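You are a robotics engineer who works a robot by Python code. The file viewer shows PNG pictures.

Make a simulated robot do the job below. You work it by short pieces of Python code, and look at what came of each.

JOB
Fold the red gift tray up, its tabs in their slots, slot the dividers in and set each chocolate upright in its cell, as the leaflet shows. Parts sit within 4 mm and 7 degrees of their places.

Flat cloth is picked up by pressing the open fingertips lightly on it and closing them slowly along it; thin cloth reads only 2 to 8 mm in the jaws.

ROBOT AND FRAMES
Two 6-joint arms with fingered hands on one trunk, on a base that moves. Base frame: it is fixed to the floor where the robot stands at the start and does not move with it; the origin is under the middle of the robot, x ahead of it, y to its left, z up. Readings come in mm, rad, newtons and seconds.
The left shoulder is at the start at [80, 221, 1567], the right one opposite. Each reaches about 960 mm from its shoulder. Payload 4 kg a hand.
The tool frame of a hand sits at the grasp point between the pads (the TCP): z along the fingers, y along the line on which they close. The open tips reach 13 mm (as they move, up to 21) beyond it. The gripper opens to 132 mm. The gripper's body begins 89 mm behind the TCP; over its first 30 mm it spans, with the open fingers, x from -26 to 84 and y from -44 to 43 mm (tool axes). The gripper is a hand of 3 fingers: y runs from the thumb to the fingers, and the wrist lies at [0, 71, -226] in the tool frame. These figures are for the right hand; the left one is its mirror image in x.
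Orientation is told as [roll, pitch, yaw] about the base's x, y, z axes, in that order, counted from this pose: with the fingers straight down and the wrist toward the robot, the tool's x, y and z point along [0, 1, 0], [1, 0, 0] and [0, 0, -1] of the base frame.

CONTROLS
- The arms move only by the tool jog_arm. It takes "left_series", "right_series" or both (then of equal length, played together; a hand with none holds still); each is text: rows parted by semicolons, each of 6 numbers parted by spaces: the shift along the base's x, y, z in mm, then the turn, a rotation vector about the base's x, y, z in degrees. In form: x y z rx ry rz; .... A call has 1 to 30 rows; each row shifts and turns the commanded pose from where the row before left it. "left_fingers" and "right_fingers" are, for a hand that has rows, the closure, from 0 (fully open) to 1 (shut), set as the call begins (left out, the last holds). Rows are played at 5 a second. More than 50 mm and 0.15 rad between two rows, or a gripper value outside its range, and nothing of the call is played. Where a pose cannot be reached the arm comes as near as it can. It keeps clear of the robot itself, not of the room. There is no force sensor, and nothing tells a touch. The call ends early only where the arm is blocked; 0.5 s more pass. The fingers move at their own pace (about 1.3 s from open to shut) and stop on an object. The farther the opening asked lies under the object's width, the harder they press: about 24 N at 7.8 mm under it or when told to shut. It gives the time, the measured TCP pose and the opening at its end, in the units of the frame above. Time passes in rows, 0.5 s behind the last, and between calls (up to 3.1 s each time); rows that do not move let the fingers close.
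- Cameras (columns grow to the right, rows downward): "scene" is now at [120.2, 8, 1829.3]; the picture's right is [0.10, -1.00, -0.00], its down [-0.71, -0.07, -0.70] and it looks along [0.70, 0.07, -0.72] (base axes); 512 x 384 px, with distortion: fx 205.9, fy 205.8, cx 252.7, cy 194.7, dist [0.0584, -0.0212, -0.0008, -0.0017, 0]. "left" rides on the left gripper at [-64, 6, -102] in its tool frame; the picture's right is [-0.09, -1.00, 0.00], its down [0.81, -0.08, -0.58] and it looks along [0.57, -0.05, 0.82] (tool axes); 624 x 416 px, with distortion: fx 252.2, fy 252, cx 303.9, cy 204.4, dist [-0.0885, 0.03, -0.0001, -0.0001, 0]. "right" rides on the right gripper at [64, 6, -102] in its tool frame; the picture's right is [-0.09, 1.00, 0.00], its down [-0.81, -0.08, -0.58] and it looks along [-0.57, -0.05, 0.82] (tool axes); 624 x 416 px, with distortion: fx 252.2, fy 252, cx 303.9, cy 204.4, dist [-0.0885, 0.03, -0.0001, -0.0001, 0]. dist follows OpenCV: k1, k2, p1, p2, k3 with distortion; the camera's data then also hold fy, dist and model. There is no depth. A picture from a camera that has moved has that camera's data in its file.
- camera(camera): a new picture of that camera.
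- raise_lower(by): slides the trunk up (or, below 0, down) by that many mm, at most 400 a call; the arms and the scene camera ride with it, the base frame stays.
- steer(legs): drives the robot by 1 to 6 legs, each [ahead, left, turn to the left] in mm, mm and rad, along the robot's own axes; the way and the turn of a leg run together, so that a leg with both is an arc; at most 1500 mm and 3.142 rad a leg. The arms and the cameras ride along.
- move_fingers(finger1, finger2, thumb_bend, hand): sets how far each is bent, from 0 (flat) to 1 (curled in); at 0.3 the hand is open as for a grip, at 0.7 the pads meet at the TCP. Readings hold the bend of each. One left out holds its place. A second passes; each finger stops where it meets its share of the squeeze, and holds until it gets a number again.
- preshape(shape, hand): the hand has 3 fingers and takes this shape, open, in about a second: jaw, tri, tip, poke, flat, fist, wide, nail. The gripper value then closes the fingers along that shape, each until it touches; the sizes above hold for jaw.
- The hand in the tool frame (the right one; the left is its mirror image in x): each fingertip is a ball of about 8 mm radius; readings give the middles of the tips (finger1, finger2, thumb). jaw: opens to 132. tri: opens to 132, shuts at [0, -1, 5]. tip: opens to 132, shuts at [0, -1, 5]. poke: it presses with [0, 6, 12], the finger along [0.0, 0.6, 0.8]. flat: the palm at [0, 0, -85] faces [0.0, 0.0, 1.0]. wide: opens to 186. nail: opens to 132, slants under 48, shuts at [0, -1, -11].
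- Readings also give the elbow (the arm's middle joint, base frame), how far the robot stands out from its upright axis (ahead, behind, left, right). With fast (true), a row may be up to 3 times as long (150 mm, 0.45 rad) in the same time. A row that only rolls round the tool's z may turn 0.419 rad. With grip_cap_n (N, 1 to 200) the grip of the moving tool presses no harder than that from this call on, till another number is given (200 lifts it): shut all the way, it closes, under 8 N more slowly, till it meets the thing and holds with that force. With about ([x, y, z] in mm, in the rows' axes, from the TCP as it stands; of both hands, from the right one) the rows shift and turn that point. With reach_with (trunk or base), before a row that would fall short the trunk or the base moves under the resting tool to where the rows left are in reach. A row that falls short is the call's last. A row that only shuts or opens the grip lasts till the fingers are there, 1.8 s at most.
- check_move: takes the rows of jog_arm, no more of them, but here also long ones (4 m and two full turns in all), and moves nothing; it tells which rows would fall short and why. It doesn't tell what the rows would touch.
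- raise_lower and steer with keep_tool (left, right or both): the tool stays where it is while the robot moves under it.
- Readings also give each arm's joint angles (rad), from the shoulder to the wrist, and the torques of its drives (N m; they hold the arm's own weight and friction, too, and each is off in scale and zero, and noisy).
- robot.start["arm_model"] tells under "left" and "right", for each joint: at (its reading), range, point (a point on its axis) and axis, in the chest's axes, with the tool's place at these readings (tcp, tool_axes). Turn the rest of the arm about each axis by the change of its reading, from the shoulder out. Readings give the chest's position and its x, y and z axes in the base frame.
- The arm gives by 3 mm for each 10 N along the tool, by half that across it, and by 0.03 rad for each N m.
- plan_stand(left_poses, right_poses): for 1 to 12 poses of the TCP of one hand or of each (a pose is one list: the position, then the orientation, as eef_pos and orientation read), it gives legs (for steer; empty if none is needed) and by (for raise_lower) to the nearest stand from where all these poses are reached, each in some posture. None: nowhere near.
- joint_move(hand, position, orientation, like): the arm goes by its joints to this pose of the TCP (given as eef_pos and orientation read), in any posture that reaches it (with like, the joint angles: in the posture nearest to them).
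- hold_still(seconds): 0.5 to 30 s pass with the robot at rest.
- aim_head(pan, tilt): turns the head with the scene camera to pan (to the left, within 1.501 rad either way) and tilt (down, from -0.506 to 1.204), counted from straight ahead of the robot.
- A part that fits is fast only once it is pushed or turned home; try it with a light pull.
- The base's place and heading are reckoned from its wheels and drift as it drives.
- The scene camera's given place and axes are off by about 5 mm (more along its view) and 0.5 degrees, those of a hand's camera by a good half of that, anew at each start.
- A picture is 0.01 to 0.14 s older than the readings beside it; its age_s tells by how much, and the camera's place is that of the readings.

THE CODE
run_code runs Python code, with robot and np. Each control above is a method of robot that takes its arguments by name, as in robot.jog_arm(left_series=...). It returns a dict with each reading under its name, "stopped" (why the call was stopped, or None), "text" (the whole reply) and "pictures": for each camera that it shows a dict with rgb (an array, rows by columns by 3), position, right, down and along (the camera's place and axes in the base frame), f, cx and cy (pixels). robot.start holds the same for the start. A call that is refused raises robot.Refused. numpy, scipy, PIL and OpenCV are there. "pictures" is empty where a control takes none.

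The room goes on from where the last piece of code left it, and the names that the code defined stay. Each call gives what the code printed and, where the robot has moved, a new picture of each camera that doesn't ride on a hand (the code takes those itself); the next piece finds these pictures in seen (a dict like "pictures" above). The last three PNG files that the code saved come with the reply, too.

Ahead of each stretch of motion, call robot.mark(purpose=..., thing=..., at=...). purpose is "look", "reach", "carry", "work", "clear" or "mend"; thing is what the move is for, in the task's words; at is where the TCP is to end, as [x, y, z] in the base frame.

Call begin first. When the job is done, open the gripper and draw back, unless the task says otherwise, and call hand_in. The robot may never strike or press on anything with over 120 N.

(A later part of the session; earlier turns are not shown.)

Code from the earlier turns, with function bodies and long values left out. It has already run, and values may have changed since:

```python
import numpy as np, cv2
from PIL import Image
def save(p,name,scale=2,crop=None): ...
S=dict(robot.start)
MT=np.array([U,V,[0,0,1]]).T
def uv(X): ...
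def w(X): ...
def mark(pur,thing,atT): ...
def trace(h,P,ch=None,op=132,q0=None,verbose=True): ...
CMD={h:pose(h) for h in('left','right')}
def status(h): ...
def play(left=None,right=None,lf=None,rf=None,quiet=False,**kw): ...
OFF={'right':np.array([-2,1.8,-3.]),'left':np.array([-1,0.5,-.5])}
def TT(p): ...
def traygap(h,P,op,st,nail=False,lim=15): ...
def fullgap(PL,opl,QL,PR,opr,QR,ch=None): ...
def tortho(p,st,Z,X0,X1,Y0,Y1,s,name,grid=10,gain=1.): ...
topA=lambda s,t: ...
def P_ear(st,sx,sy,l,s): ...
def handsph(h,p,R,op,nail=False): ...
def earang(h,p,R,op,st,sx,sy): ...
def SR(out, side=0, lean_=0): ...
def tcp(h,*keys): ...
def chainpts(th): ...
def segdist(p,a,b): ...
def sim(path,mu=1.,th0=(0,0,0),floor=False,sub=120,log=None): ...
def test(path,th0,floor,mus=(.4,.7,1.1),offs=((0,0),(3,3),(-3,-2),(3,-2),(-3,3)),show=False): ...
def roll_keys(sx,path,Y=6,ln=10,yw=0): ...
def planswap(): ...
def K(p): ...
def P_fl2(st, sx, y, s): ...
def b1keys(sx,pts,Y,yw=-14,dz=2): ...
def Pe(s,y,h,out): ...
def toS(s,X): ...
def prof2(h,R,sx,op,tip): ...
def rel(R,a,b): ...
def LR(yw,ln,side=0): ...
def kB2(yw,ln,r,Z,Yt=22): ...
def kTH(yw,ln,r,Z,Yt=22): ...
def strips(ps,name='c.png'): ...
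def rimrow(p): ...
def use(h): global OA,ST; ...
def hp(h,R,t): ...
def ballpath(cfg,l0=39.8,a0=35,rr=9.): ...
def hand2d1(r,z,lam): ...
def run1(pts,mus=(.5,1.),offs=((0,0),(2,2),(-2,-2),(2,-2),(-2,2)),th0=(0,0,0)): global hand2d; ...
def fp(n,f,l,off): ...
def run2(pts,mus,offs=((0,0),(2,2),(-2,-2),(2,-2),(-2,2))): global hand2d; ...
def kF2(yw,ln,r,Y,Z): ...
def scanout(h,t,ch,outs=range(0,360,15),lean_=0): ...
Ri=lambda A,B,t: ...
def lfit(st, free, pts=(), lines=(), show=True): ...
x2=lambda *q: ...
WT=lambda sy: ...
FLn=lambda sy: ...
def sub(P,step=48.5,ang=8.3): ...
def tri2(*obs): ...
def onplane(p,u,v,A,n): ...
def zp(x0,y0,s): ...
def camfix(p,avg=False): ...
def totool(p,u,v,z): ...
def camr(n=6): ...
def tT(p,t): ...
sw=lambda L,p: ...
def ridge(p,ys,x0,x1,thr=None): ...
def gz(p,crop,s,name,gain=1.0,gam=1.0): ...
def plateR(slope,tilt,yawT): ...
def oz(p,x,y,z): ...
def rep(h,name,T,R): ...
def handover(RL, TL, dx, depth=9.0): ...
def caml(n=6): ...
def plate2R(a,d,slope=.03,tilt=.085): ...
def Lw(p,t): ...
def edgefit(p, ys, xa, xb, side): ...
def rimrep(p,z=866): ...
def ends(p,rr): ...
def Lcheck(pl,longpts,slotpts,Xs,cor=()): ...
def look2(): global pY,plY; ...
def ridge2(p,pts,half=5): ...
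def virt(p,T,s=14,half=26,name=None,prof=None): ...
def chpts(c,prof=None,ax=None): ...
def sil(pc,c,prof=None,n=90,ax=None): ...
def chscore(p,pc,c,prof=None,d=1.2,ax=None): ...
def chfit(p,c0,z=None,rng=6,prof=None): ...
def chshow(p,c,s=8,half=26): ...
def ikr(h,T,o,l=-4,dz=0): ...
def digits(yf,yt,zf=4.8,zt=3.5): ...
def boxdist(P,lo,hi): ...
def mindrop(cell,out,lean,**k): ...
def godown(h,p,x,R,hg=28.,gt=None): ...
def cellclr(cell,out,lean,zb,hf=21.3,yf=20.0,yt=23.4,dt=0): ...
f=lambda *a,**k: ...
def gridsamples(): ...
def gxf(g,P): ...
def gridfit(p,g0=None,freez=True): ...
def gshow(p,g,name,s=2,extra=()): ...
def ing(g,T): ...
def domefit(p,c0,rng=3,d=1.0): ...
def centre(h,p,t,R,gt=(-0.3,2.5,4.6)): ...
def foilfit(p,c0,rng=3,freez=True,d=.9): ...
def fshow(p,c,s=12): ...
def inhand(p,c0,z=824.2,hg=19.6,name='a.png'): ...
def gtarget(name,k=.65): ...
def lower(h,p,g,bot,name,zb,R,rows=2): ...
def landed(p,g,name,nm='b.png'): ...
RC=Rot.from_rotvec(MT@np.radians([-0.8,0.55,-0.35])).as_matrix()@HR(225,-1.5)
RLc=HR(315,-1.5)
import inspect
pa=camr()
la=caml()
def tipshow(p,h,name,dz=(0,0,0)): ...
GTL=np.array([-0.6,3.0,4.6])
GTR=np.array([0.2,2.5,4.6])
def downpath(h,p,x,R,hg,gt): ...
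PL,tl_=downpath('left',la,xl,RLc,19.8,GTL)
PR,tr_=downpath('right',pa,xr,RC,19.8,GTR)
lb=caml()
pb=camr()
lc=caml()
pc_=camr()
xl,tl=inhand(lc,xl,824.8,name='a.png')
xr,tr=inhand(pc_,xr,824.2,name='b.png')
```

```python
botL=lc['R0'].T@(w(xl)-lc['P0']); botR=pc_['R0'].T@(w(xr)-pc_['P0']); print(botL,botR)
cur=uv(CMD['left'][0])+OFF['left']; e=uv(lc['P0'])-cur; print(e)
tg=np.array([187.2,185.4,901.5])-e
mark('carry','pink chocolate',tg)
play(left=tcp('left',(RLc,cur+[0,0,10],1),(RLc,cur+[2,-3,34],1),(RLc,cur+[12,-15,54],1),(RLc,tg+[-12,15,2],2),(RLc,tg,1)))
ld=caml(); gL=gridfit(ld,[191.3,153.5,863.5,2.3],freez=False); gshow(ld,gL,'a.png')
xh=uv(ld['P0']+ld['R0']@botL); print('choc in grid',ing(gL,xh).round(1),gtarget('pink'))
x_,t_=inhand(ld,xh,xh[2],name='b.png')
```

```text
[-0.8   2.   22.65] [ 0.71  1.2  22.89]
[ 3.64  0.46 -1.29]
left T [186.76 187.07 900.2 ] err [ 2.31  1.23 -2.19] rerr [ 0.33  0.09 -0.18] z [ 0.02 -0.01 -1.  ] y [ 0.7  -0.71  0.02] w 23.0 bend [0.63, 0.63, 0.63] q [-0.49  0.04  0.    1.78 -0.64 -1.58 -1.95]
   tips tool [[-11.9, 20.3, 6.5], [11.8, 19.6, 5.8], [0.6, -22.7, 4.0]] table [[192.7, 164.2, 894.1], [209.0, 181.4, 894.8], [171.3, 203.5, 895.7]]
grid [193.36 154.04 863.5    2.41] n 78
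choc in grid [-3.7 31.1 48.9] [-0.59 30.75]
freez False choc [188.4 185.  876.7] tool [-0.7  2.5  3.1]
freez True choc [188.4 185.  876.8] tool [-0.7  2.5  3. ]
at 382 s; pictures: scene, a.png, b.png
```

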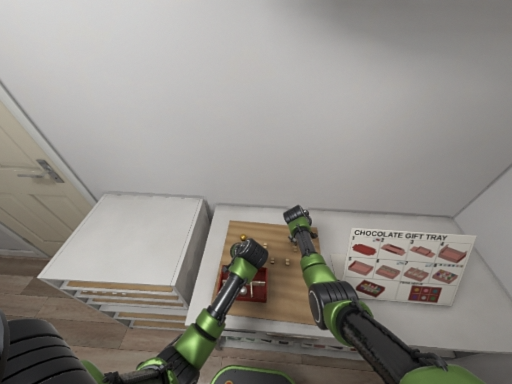

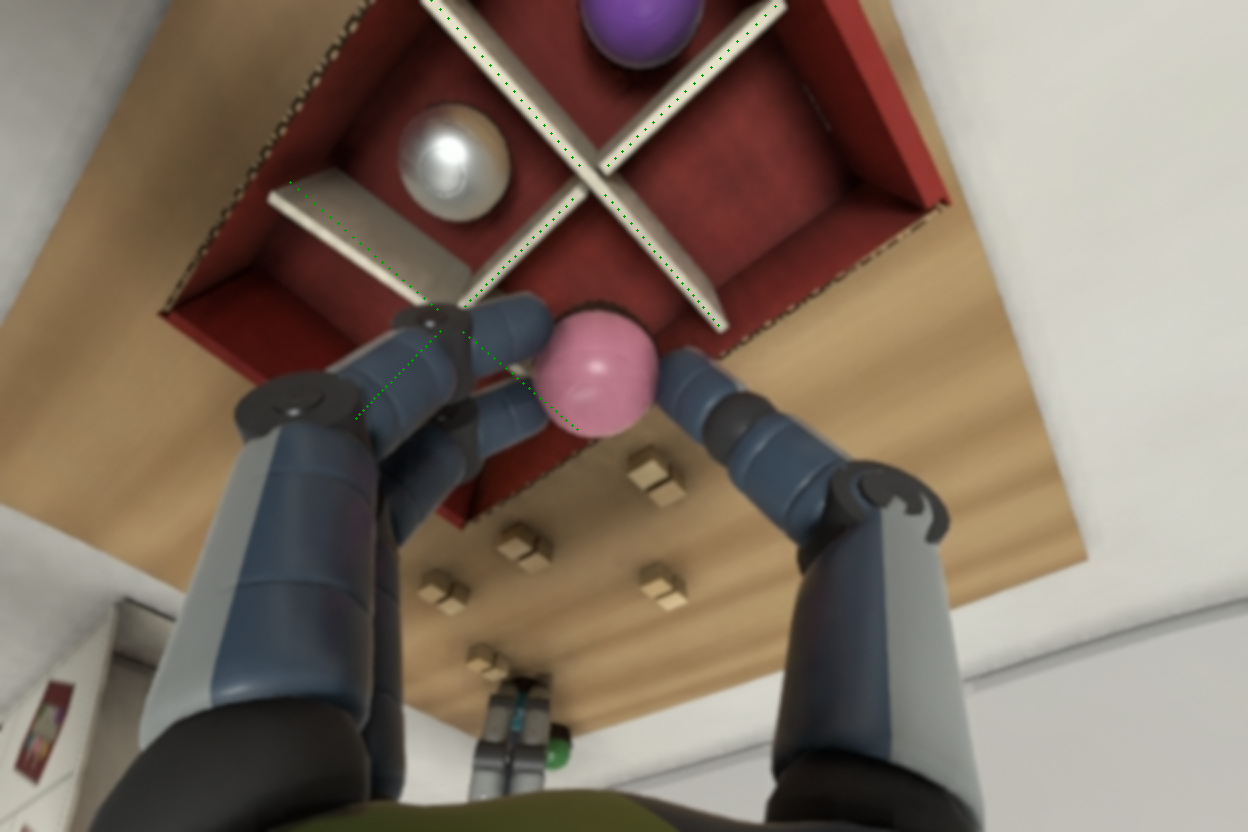

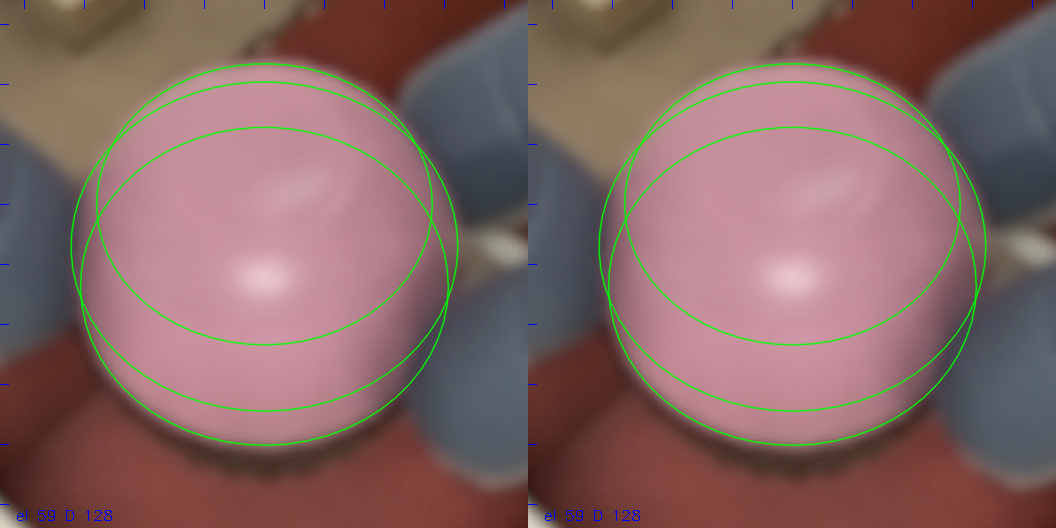

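```python
xs=foilfit(ld,gxf(gL,np.array([[0,-29,-35.7]]))[0],4,True); print('silver free z',xs.round(1),ing(gL,xs).round(1))
le,gL2=lower('left',ld,gL,botL,'pink',29.5,RLc)
gshow(le,gL2,'a.png')
```

```text
silver free z [194.7 125.3 827.8] [  0.1 -28.7   0. ]
move [  3.1  -0.2 -19.4]
left T [190.01 186.35 883.1 ] err [2.45 0.75 0.13] rerr [ 0.01 -0.07 -0.12] z [ 0.02 -0.02 -1.  ] y [ 0.71 -0.71  0.03] w 23.0 bend [0.63, 0.63, 0.63] q [-0.49  0.04  0.    1.73 -0.64 -1.55 -1.91]
   tips tool [[-11.9, 20.3, 6.5], [11.8, 19.6, 5.8], [0.6, -22.7, 4.0]] table [[196.0, 163.5, 877.1], [212.3, 180.7, 877.8], [174.5, 202.8, 878.5]]
grid [194.43 154.6  863.5    2.47] n 70
now [-1.1 29.2 31.3] target [-0.6 30.7]
at 383 s; pictures: scene, a.png
```

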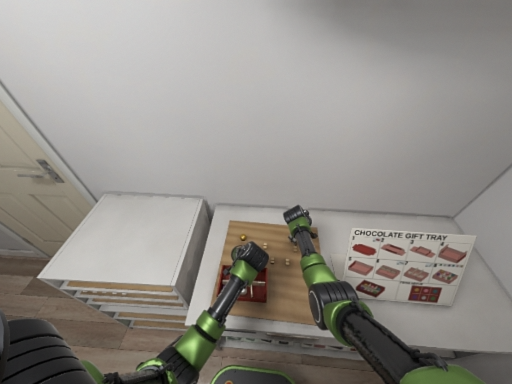

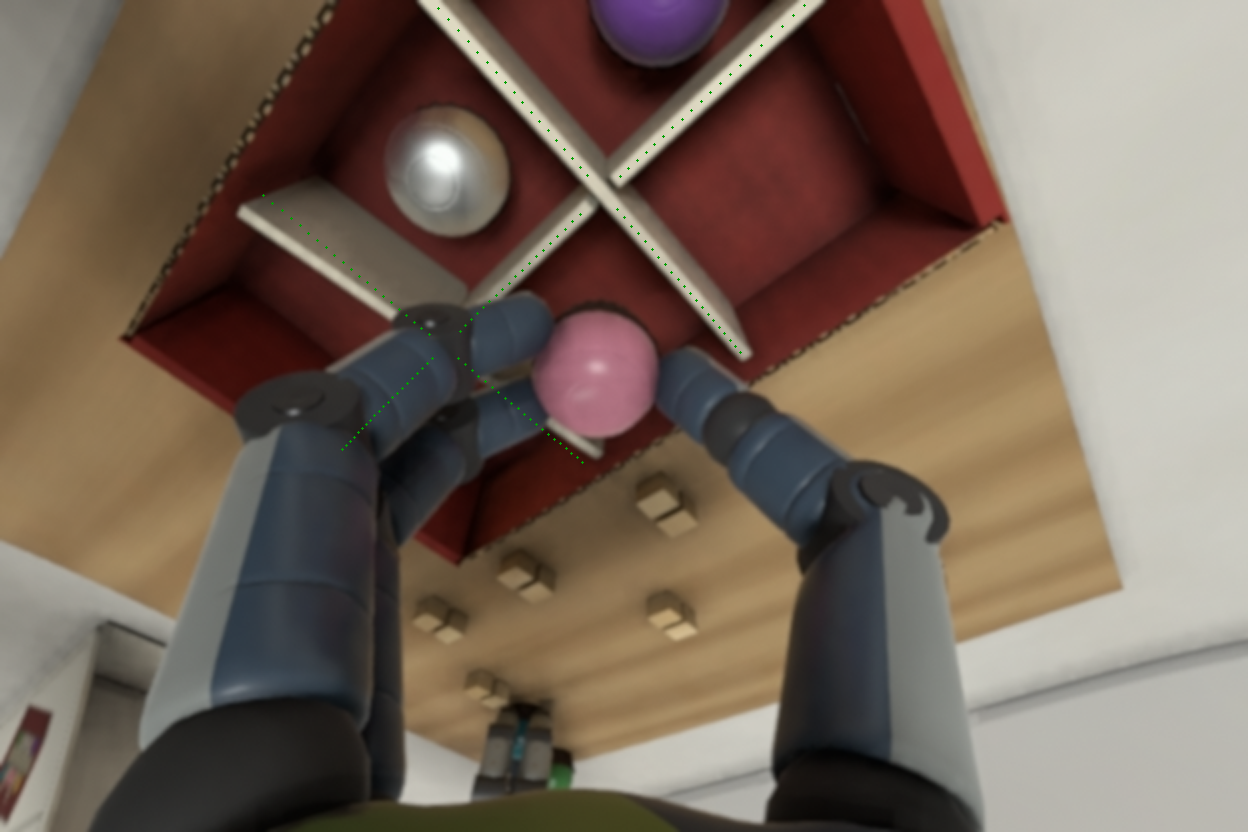

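```python
cur=uv(CMD['left'][0])+OFF['left']
play(left=tcp('left',(RLc,cur+[.4,1.5,-2.3],1)))
le=caml(); gL2=gridfit(le,gL2,freez=False); print(ing(gL2,uv(le['P0']+le['R0']@botL)).round(1)); gshow(le,gL2,'a.png')
```

```text
left T [189.26 187.31 879.8 ] err [ 1.29  0.21 -0.87] rerr [ 0.01 -0.07 -0.12] z [ 0.02 -0.02 -1.  ] y [ 0.71 -0.71  0.03] w 23.0 bend [0.63, 0.63, 0.63] q [-0.49  0.04  0.    1.72 -0.64 -1.54 -1.91]
   tips tool [[-11.9, 20.3, 6.5], [11.8, 19.6, 5.8], [0.6, -22.7, 4.0]] table [[195.3, 164.4, 873.8], [211.6, 181.6, 874.5], [173.8, 203.7, 875.2]]
grid [193.49 154.23 863.5    2.56] n 69
[ 0.1 31.2 28.9]
at 383 s; pictures: scene, a.png
```

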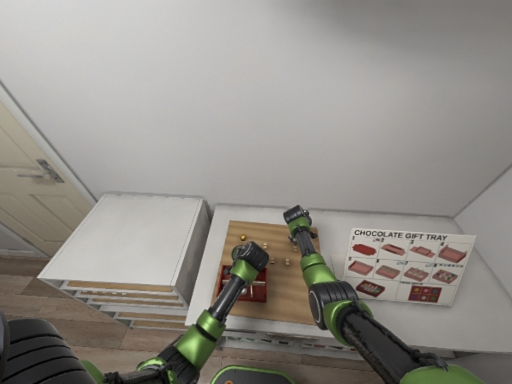

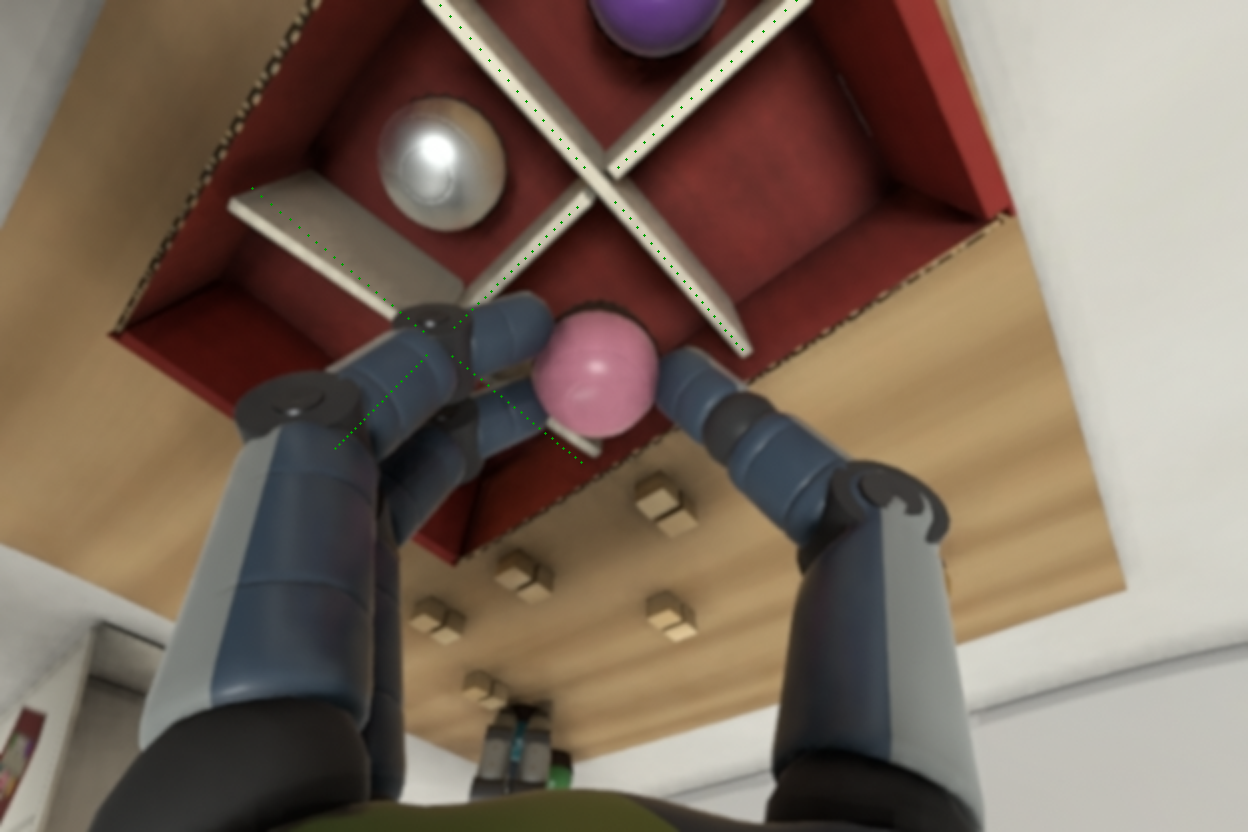

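```python
mark('clear','pink chocolate',uv(CMD['left'][0])+OFF['left'])
play(left=[CMD['left']]*2,lf=1-32/132)
lf_=caml(); gL3,xp=landed(lf_,gL2,'pink'); gshow(lf_,gL3,'a.png')
```

```text
left T [189.35 187.36 879.8 ] err [ 1.38  0.25 -0.87] rerr [ 0.01 -0.07 -0.12] z [ 0.02 -0.02 -1.  ] y [ 0.71 -0.71  0.03] w 30.9 bend [0.6, 0.6, 0.6] q [-0.49  0.04  0.    1.72 -0.64 -1.54 -1.91]
   tips tool [[-12.4, 24.8, 5.7], [12.2, 24.2, 6.3], [0.8, -25.4, 3.4]] table [[198.2, 160.9, 874.8], [215.2, 178.7, 874.2], [172.1, 205.8, 875.7]]
grid [193.44 154.18 863.5    2.54] n 68
pink at [-1.6 31.   0. ] target [-0.6 30.7]
at 384 s; pictures: scene, b.png, a.png
```

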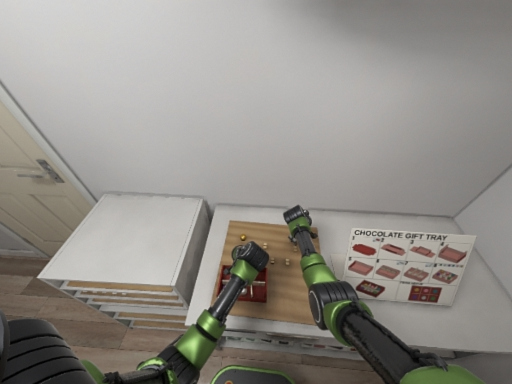

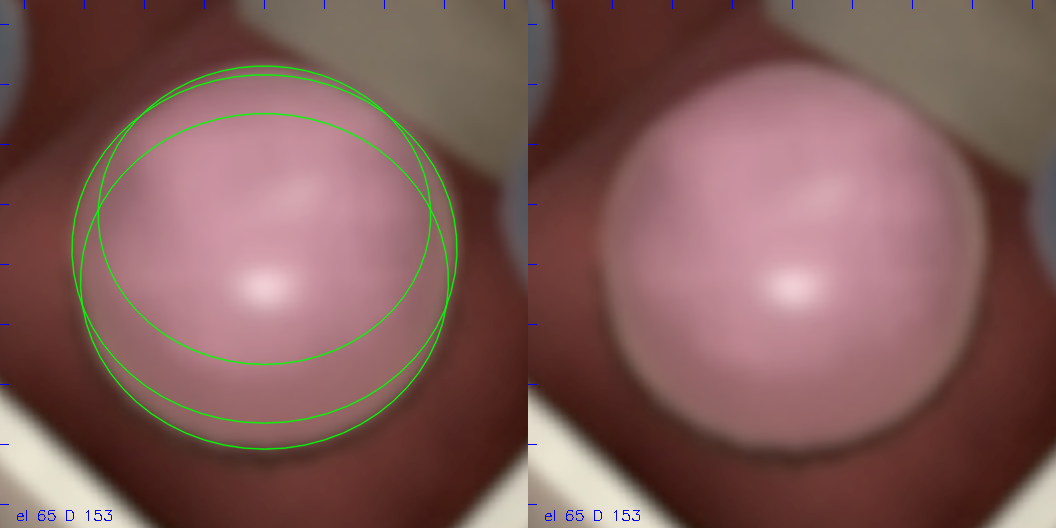

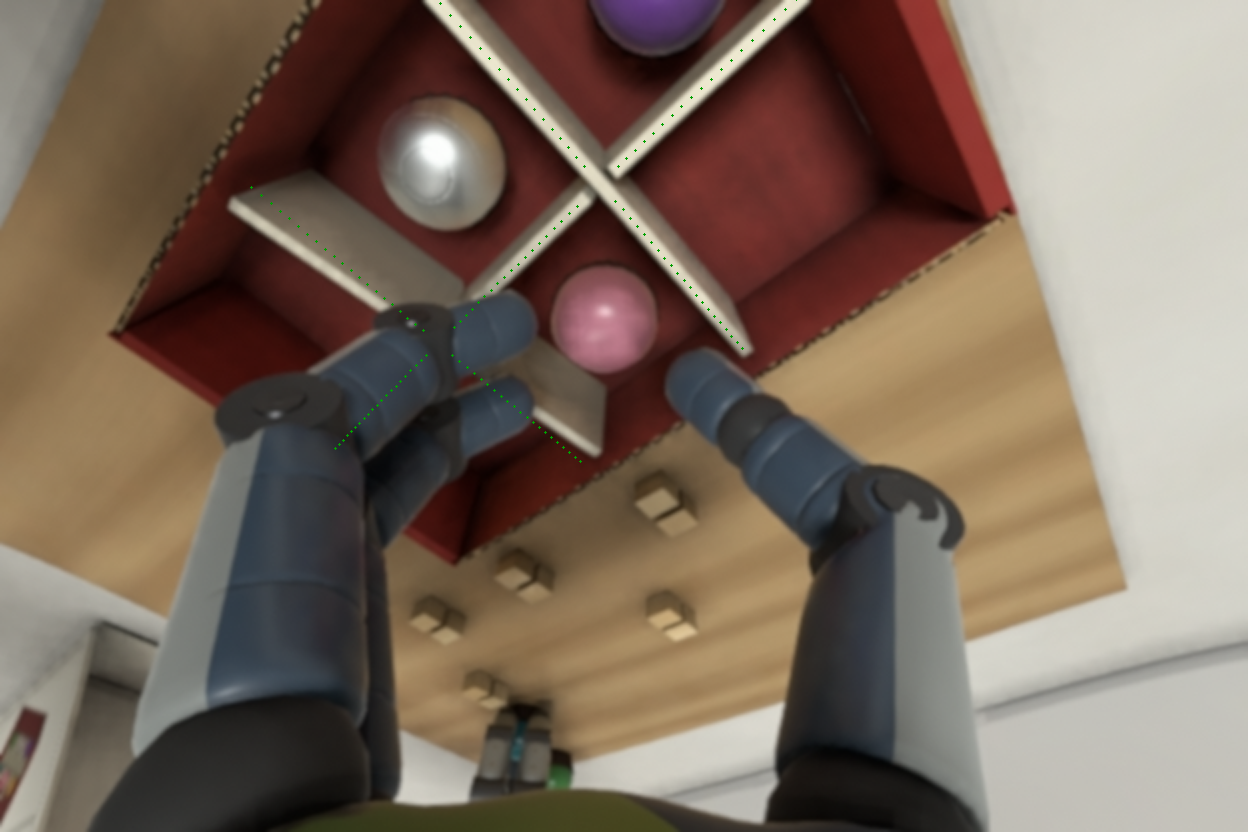

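```python
cur=uv(CMD['left'][0])+OFF['left']; e=np.array([3.,.6,-1.2])
tg=np.array([160.5,374.5,882.])-e
mark('reach','gold chocolate',tg)
P=tcp('left',(RLc,cur+[0,0,16],1),(RLc,cur+[-3,22,26],1),(RLc,tg+[3,-25,12],3),(RLc,tg,1))
play(left=P)
la=caml(); xl,tl=inhand(la,[162.8,373],824.8,name='a.png'); save(la,'b.png',2)
```

```text
left T [158.11 370.19 880.  ] err [-0.29 -4.61 -2.8 ] rerr [-0.07 -0.07 -0.18] z [ 0.02 -0.02 -1.  ] y [ 0.7  -0.71  0.03] w 30.4 bend [0.6, 0.6, 0.61] q [-0.28  0.49  0.    1.1  -0.61 -1.28 -1.98]
   tips tool [[-12.4, 24.8, 5.7], [12.2, 24.2, 6.3], [0.7, -24.5, 3.6]] table [[166.9, 343.8, 875.0], [183.9, 361.5, 874.4], [141.4, 388.0, 875.7]]
freez False choc [165.5 374.5 824.8] tool [ 7.4  1.  35.8]
freez True choc [167.  376.  819.5] tool [ 9.5  0.9 41.1]
at 386 s; pictures: scene, a.png, b.png
```

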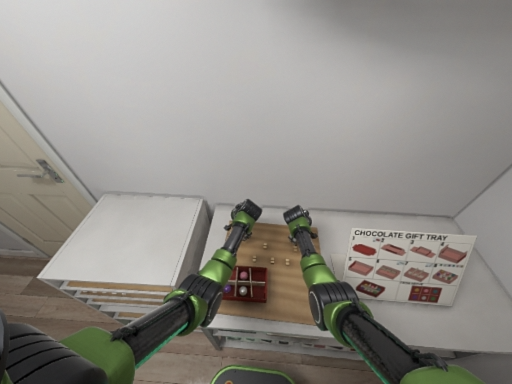

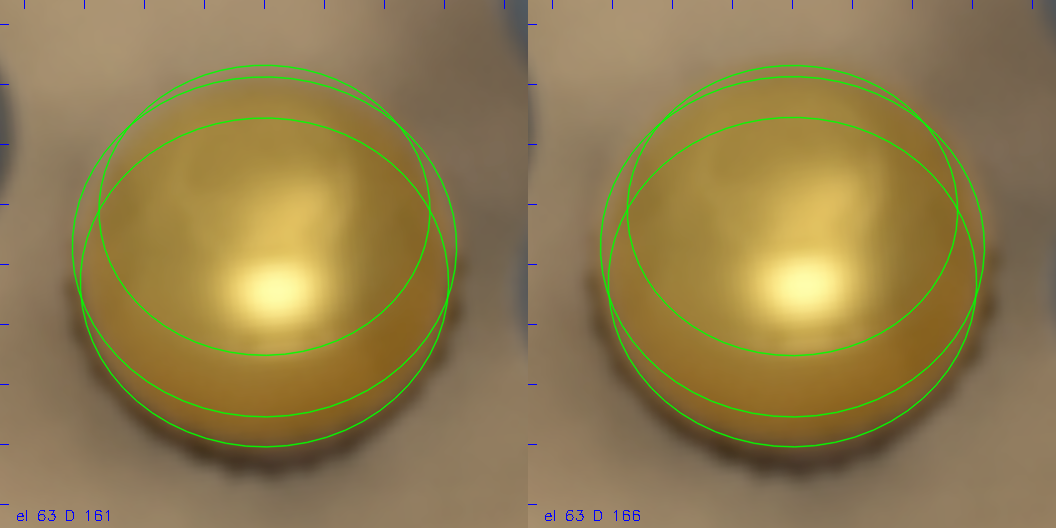

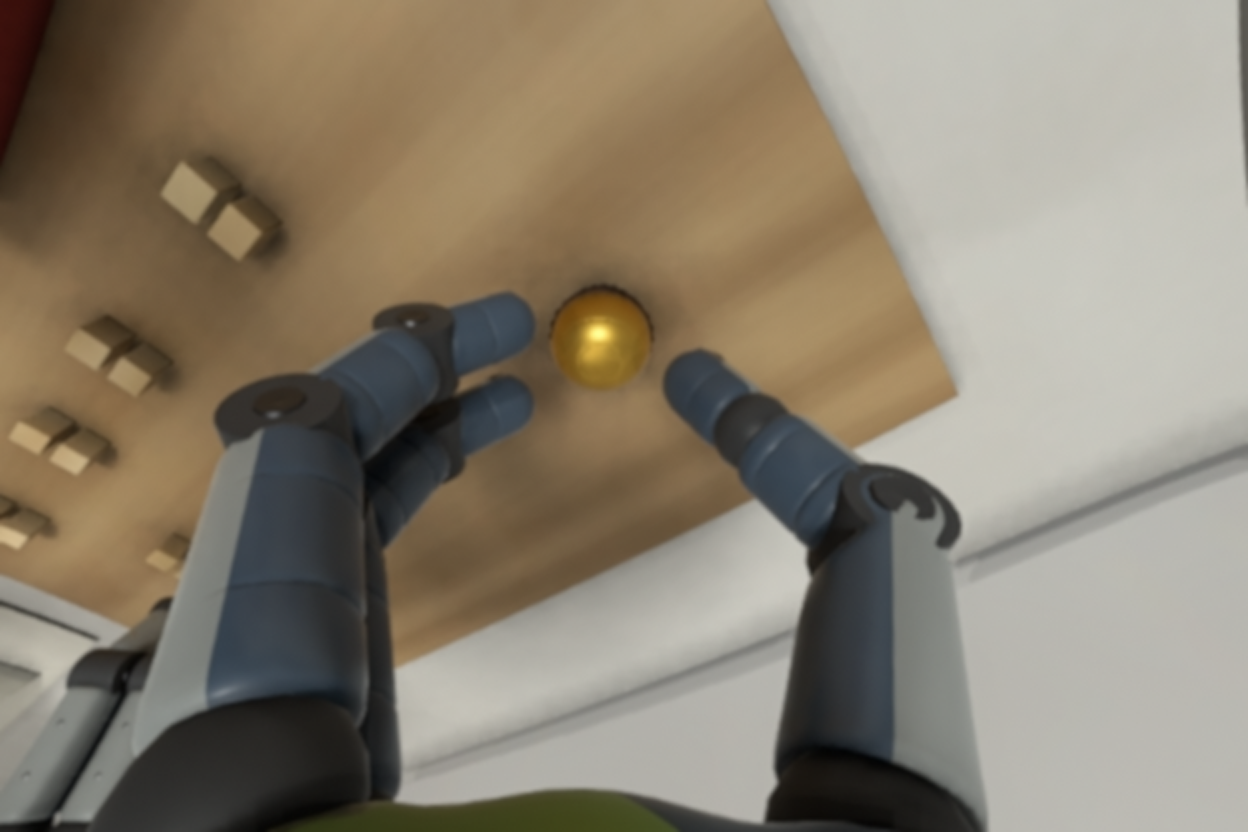

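```python
PL,tl_=downpath('left',la,xl,RLc,20.2,GTL)
play(left=PL,lf=1-38.5/132)
lb=caml(); xl,tl=inhand(lb,xl,824.8,name='a.png'); save(lb,'c.png',4,(190,100,410,260))
```

```text
left d [  4.9   6.4 -30.7]
left T [165.05 378.72 852.3 ] err [ 1.71 -2.51  0.16] rerr [ 0.05 -0.03 -0.18] z [ 0.02 -0.02 -1.  ] y [ 0.7  -0.71  0.03] w 37.0 bend [0.58, 0.58, 0.58] q [-0.29  0.54  0.    0.93 -0.63 -1.19 -1.9 ]
   tips tool [[-12.0, 27.2, 5.5], [12.2, 27.1, 6.4], [-0.1, -28.6, 4.3]] table [[175.8, 350.9, 847.5], [192.9, 368.0, 846.6], [144.9, 398.9, 847.3]]
freez False choc [165.7 374.6 824.8] tool [-2.9  2.6  7.6]
freez True choc [166.3 375.2 822.9] tool [-2.1  2.6  9.5]
at 387 s; pictures: scene, a.png, c.png
```

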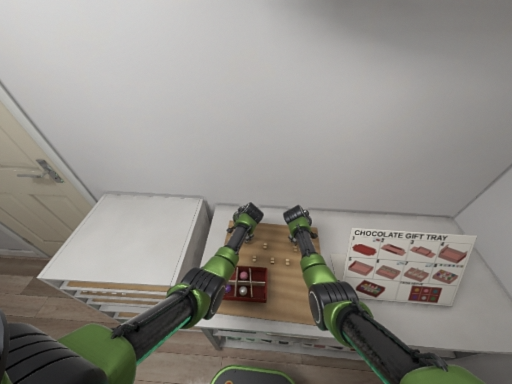

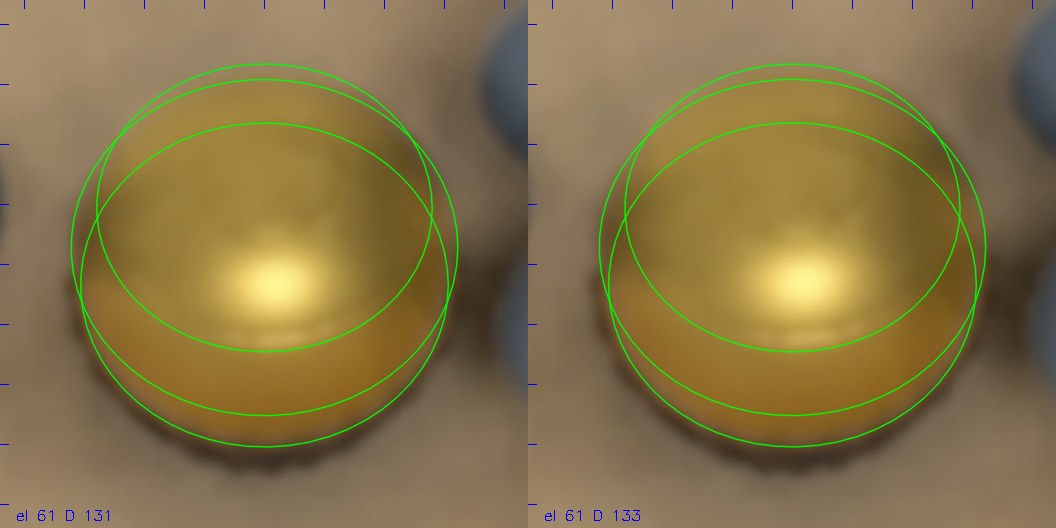

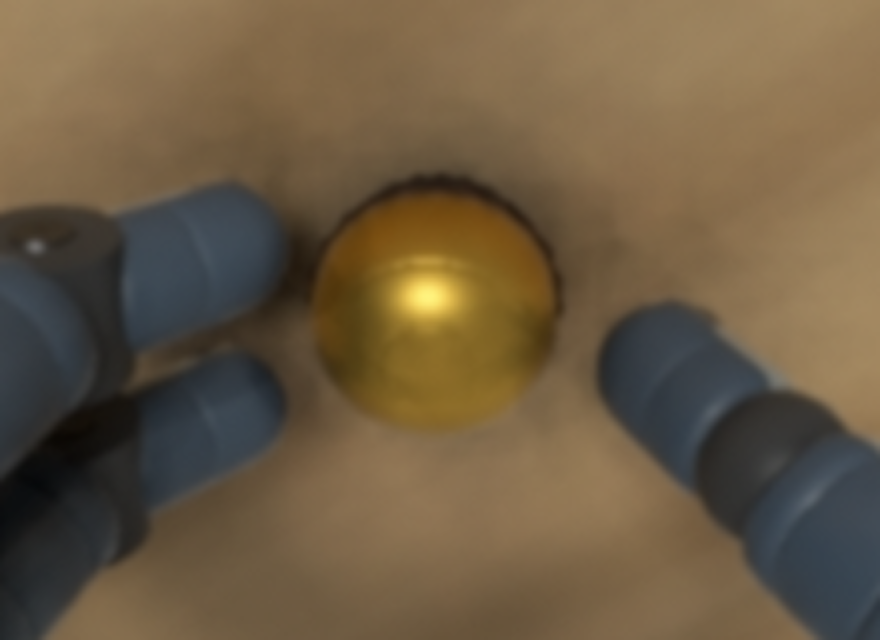

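```python
centre('left',lb,tl,RLc,gt=(-0.8,2.8,4.0))
lb=caml(); xl,tl=inhand(lb,xl,824.8,name='a.png'); save(lb,'c.png',4,(190,100,410,260)); status('left')
```

```text
freez False choc [164.9 375.1 824.8] tool [-1.5  3.8  4.1]
freez True choc [165.5 375.6 823.1] tool [-0.7  3.8  5.8]
left T [161.65 378.67 848.8 ] err [-0.17 -1.13  0.26] rerr [-0.03 -0.11 -0.18] z [ 0.02 -0.02 -1.  ] y [ 0.7  -0.71  0.03] w 37.0 bend [0.58, 0.58, 0.58] q [-0.29  0.54  0.    0.92 -0.64 -1.18 -1.9 ]
   tips tool [[-12.0, 27.2, 5.5], [12.2, 27.1, 6.4], [-0.1, -28.6, 4.3]] table [[172.4, 350.8, 844.1], [189.5, 367.9, 843.2], [141.5, 398.8, 843.7]]
at 388 s; pictures: scene, a.png, c.png
```

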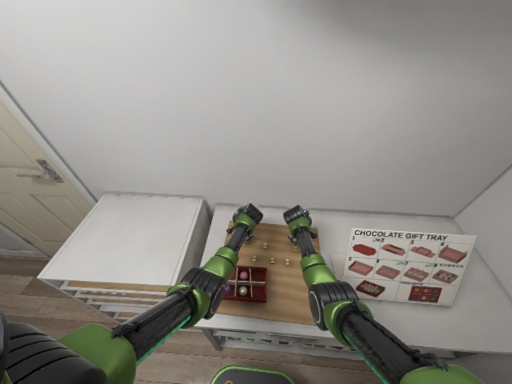

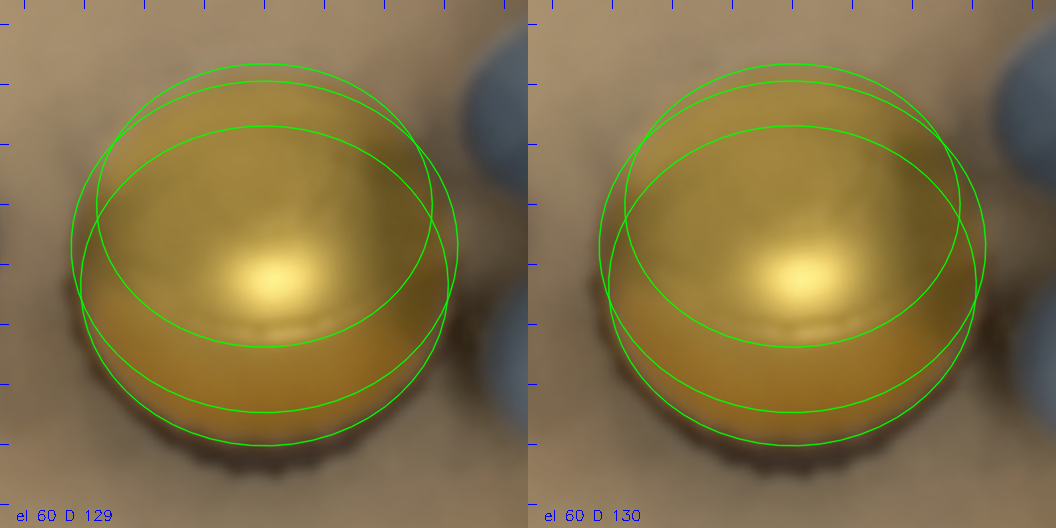

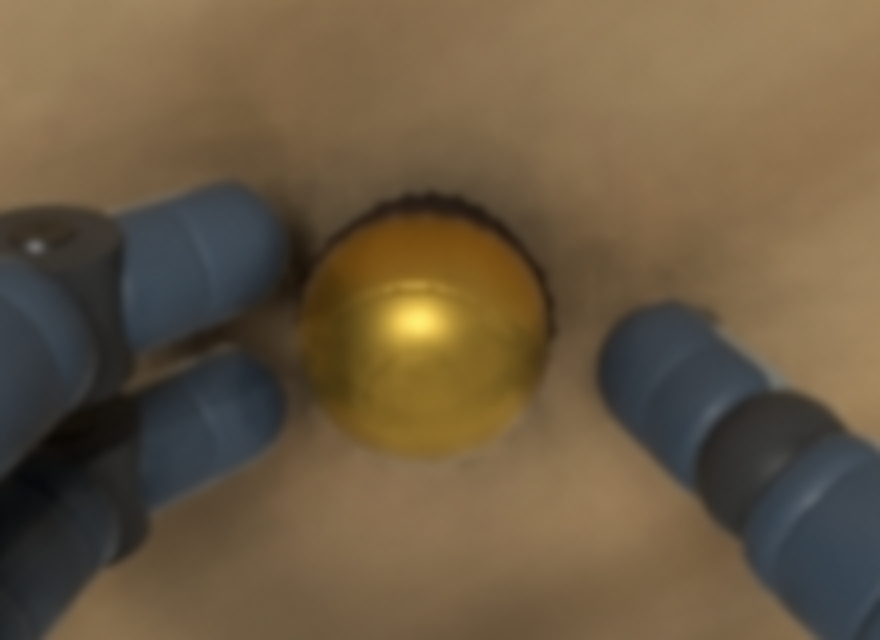

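```python
play(left=[CMD['left']]*2,lf=1,grip_cap_n=4)
lc=caml(); xl,tl=inhand(lc,xl,824.8,name='a.png'); save(lc,'c.png',4,(190,100,410,260))
```

```text
left T [161.47 378.57 848.7 ] err [-0.34 -1.22  0.16] rerr [ 0.17 -0.07 -0.12] z [ 0.02 -0.02 -1.  ] y [ 0.71 -0.71  0.02] w 23.5 bend [0.63, 0.63, 0.63] q [-0.29  0.54  0.    0.92 -0.64 -1.18 -1.9 ]
   tips tool [[-12.2, 19.1, 5.1], [11.6, 20.2, 5.1], [-0.3, -20.4, 4.7]] table [[166.4, 356.4, 844.0], [184.0, 372.4, 844.1], [147.0, 392.7, 843.5]]
freez False choc [164.3 376.1 824.8] tool [-1.1  2.8  4. ]
freez True choc [164.8 376.6 823.2] tool [-0.4  2.7  5.5]
at 389 s; pictures: scene, a.png, c.png
```

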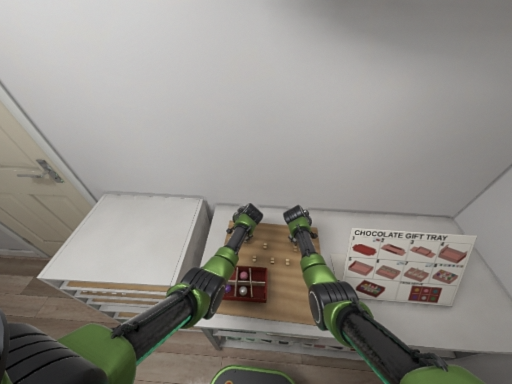

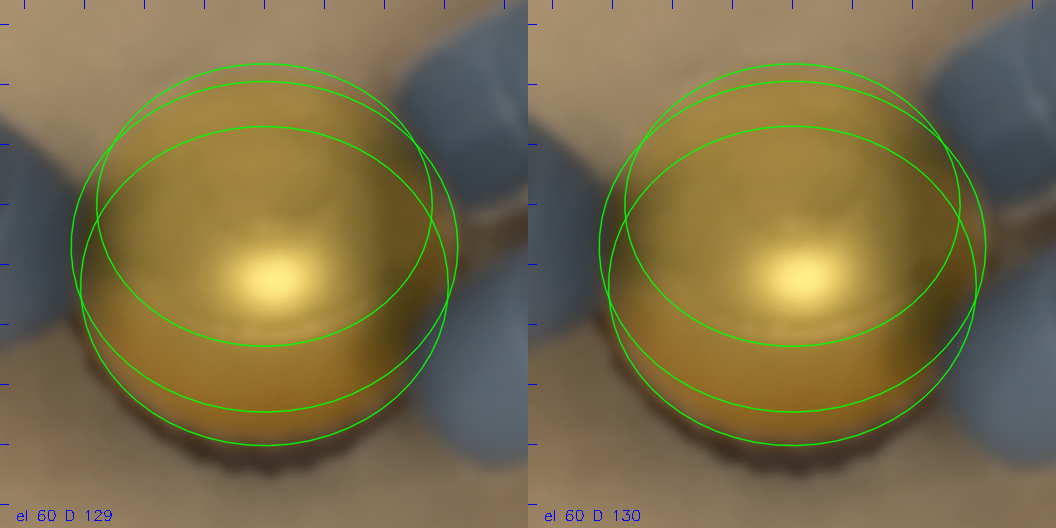

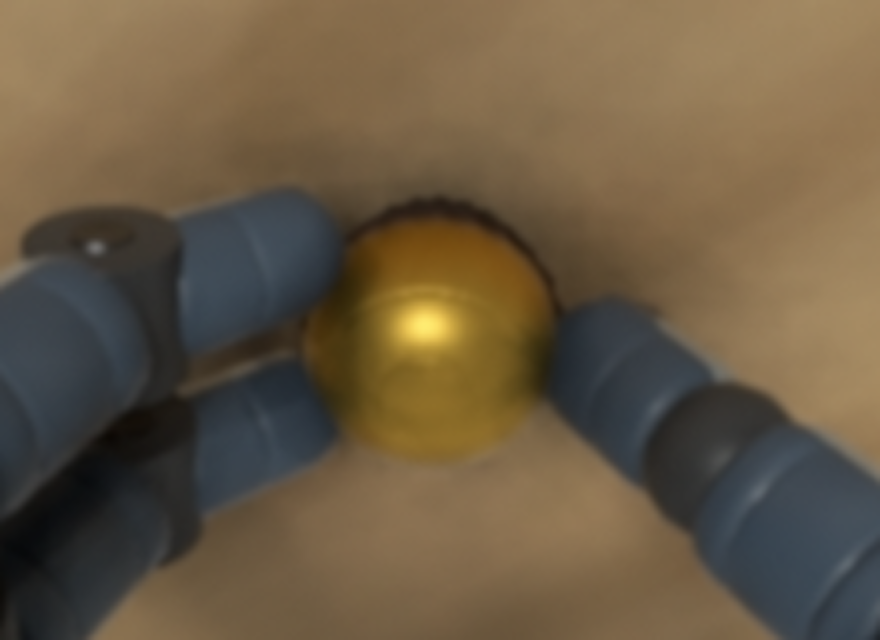

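```python
botL=lc['R0'].T@(w(xl)-lc['P0']); print(botL)
cur=uv(CMD['left'][0])+OFF['left']; e=np.array([3.5,1.8,-1.5])
tg=gxf(gL3,np.array([[*gtarget('gold'),49.5-35.7]]))[0]-MT.T@RLc@botL-e; print(tg)
mark('carry','gold chocolate',tg)
play(left=tcp('left',(RLc,cur+[0,0,10],1),(RLc,cur+[-1,-8,32],1),(RLc,cur+[-6,-40,50],1),(RLc,tg+[3,20,2],3),(RLc,tg,1)))
ld=caml(); gL=gridfit(ld,gL3,freez=False); gshow(ld,gL,'a.png')
xh=uv(ld['P0']+ld['R0']@botL); print('choc in grid',ing(gL,xh).round(1),gtarget('gold'))
x_,t_=inhand(ld,xh,xh[2],name='b.png')
```

```text
[-1.15  2.25 23.54]
[126.5  184.21 902.28]
left T [130.62 183.2  900.2 ] err [ 3.21 -1.91 -1.68] rerr [ 0.21 -0.11 -0.12] z [ 0.02 -0.01 -1.  ] y [ 0.71 -0.71  0.02] w 24.3 bend [0.63, 0.63, 0.62] q [-0.36 -0.03  0.    1.86 -0.61 -1.52 -2.06]
   tips tool [[-11.3, 20.3, 5.9], [11.6, 20.2, 5.1], [-0.3, -20.4, 4.7]] table [[137.0, 160.8, 894.8], [153.2, 177.0, 895.7], [116.1, 197.4, 895.0]]
grid [192.7  154.38 863.5    2.54] n 45
choc in grid [-59.7  29.3  48.6] [-60.88  31.71]
freez False choc [132.1 181.4 876.4] tool [-0.6  2.7  4. ]
freez True choc [131.6 180.6 878. ] tool [-1.5  2.9  2.4]
at 391 s; pictures: scene, a.png, b.png
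```

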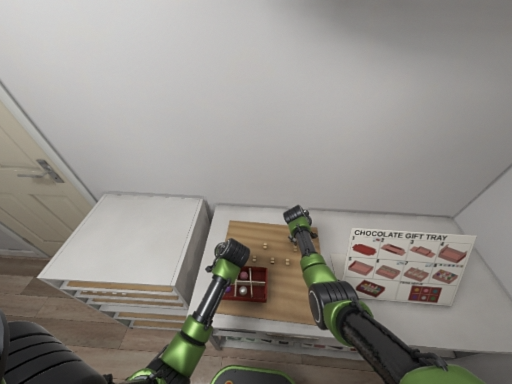

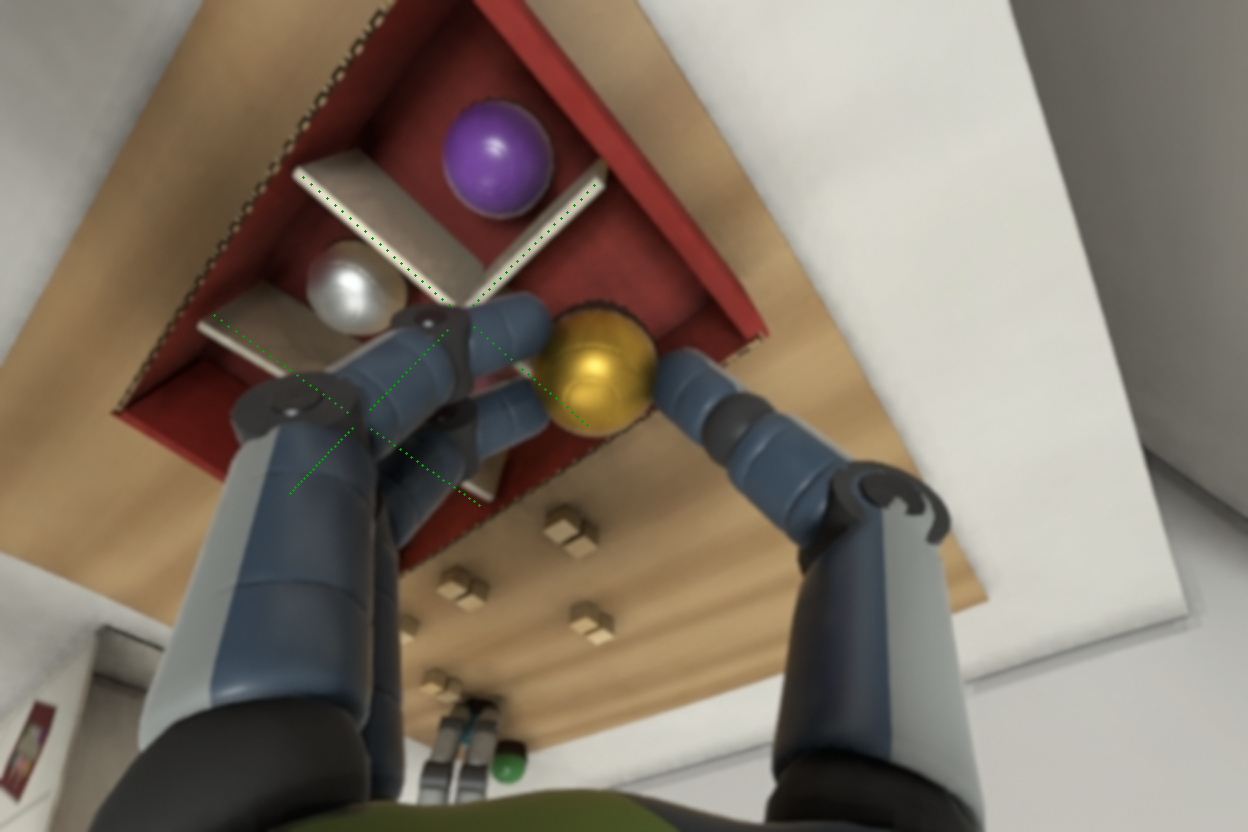

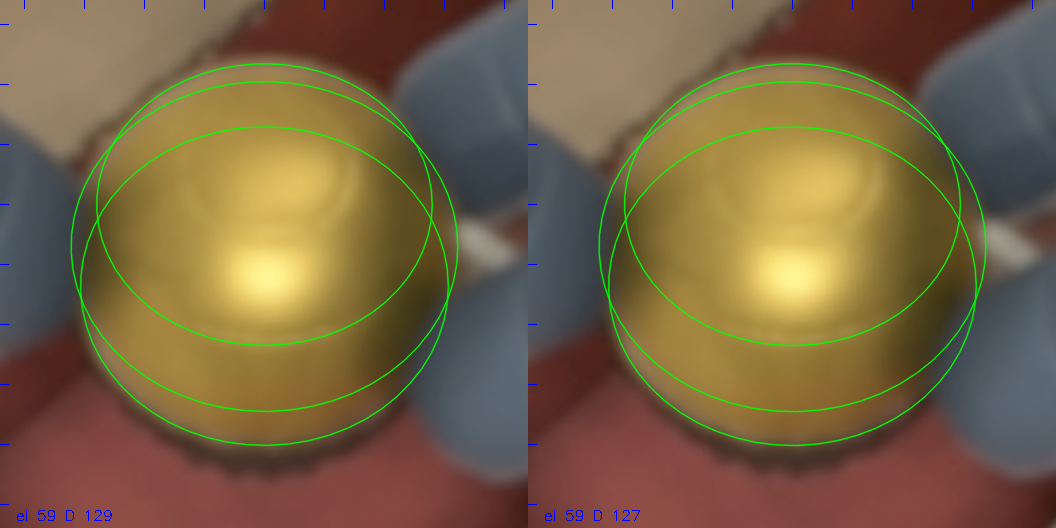

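```python
xs=foilfit(ld,gxf(gL,np.array([[-66,-23,-35.7]]))[0],4,True); print('purple free z',xs.round(1),ing(gL,xs).round(1))
botL=np.array([-.8,2.3,23.2])
le,gL2=lower('left',ld,gL,botL,'gold',27.8,RLc)
gshow(le,gL2,'a.png')
```

```text
purple free z [127.7 129.7 828.9] [-66.  -21.8   1.1]
move [ -1.6   2.2 -21.1]
left T [128.2  186.32 880.6 ] err [ 2.39 -0.95 -0.13] rerr [ 0.17 -0.07 -0.12] z [ 0.02 -0.02 -1.  ] y [ 0.71 -0.71  0.02] w 24.3 bend [0.63, 0.63, 0.62] q [-0.35 -0.03  0.    1.8  -0.6  -1.47 -2.03]
   tips tool [[-11.3, 20.3, 5.9], [11.6, 20.2, 5.1], [-0.3, -20.4, 4.7]] table [[134.6, 163.9, 875.2], [150.8, 180.1, 876.0], [113.7, 200.5, 875.4]]
grid [193.62 155.39 863.5    2.79] n 42
now [-61.4  32.   29.5] target [-60.9  31.7]
at 392 s; pictures: scene, a.png
```

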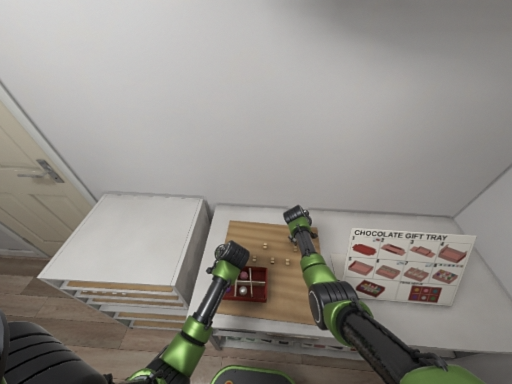

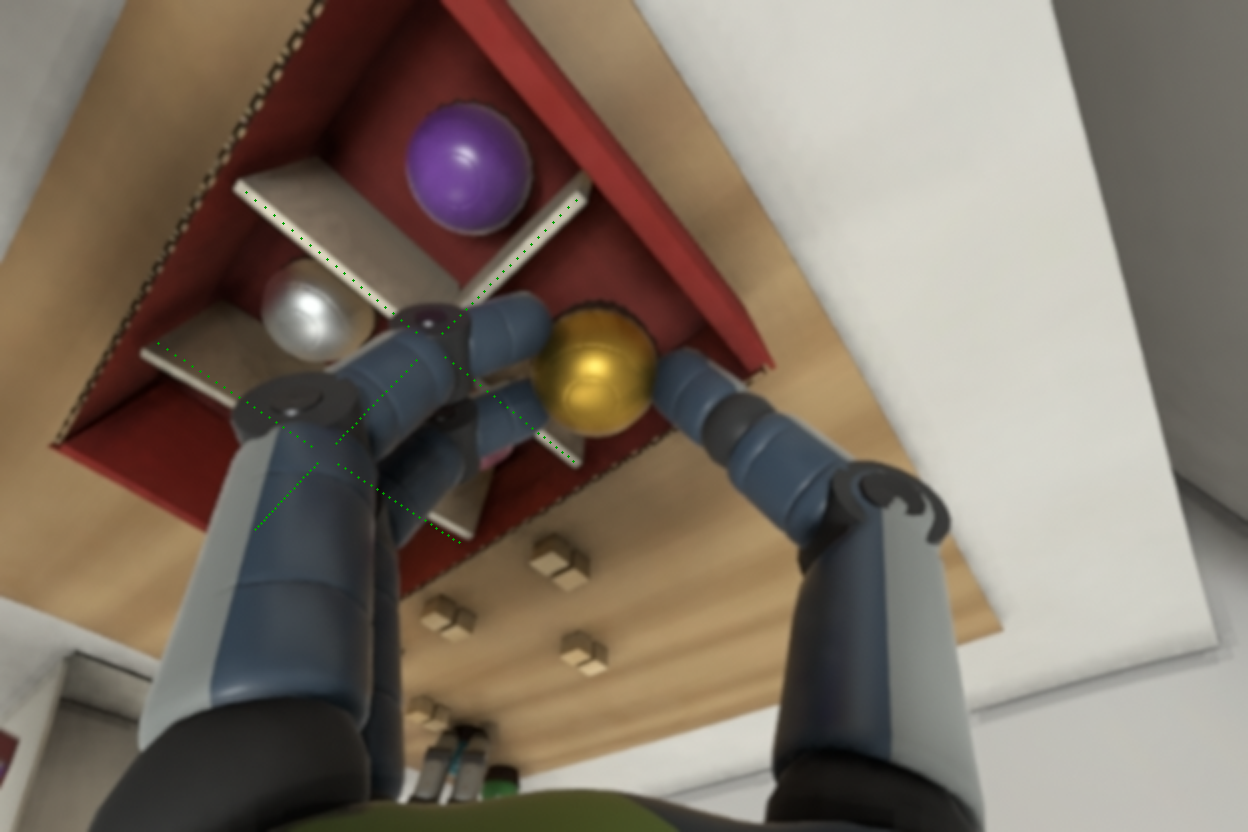

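```python
mark('clear','gold chocolate',uv(CMD['left'][0])+OFF['left'])
play(left=[CMD['left']]*2,lf=1-32/132)
lf_=caml(); gL3,xg=landed(lf_,gL2,'gold'); gshow(lf_,gL3,'a.png')
```

```text
left T [128.29 186.37 880.6 ] err [ 2.48 -0.9  -0.13] rerr [ 0.17 -0.07 -0.12] z [ 0.02 -0.02 -1.  ] y [ 0.71 -0.71  0.02] w 32.5 bend [0.6, 0.6, 0.6] q [-0.35 -0.03  0.    1.8  -0.6  -1.47 -2.03]
   tips tool [[-12.2, 24.1, 4.7], [11.8, 23.9, 5.7], [0.2, -24.9, 4.6]] table [[136.7, 160.6, 876.5], [153.6, 177.7, 875.5], [111.0, 204.1, 875.4]]
grid [193.71 155.31 863.5    2.71] n 43
gold at [-62.2  32.    0. ] target [-60.9  31.7]
at 393 s; pictures: scene, b.png, a.png
```

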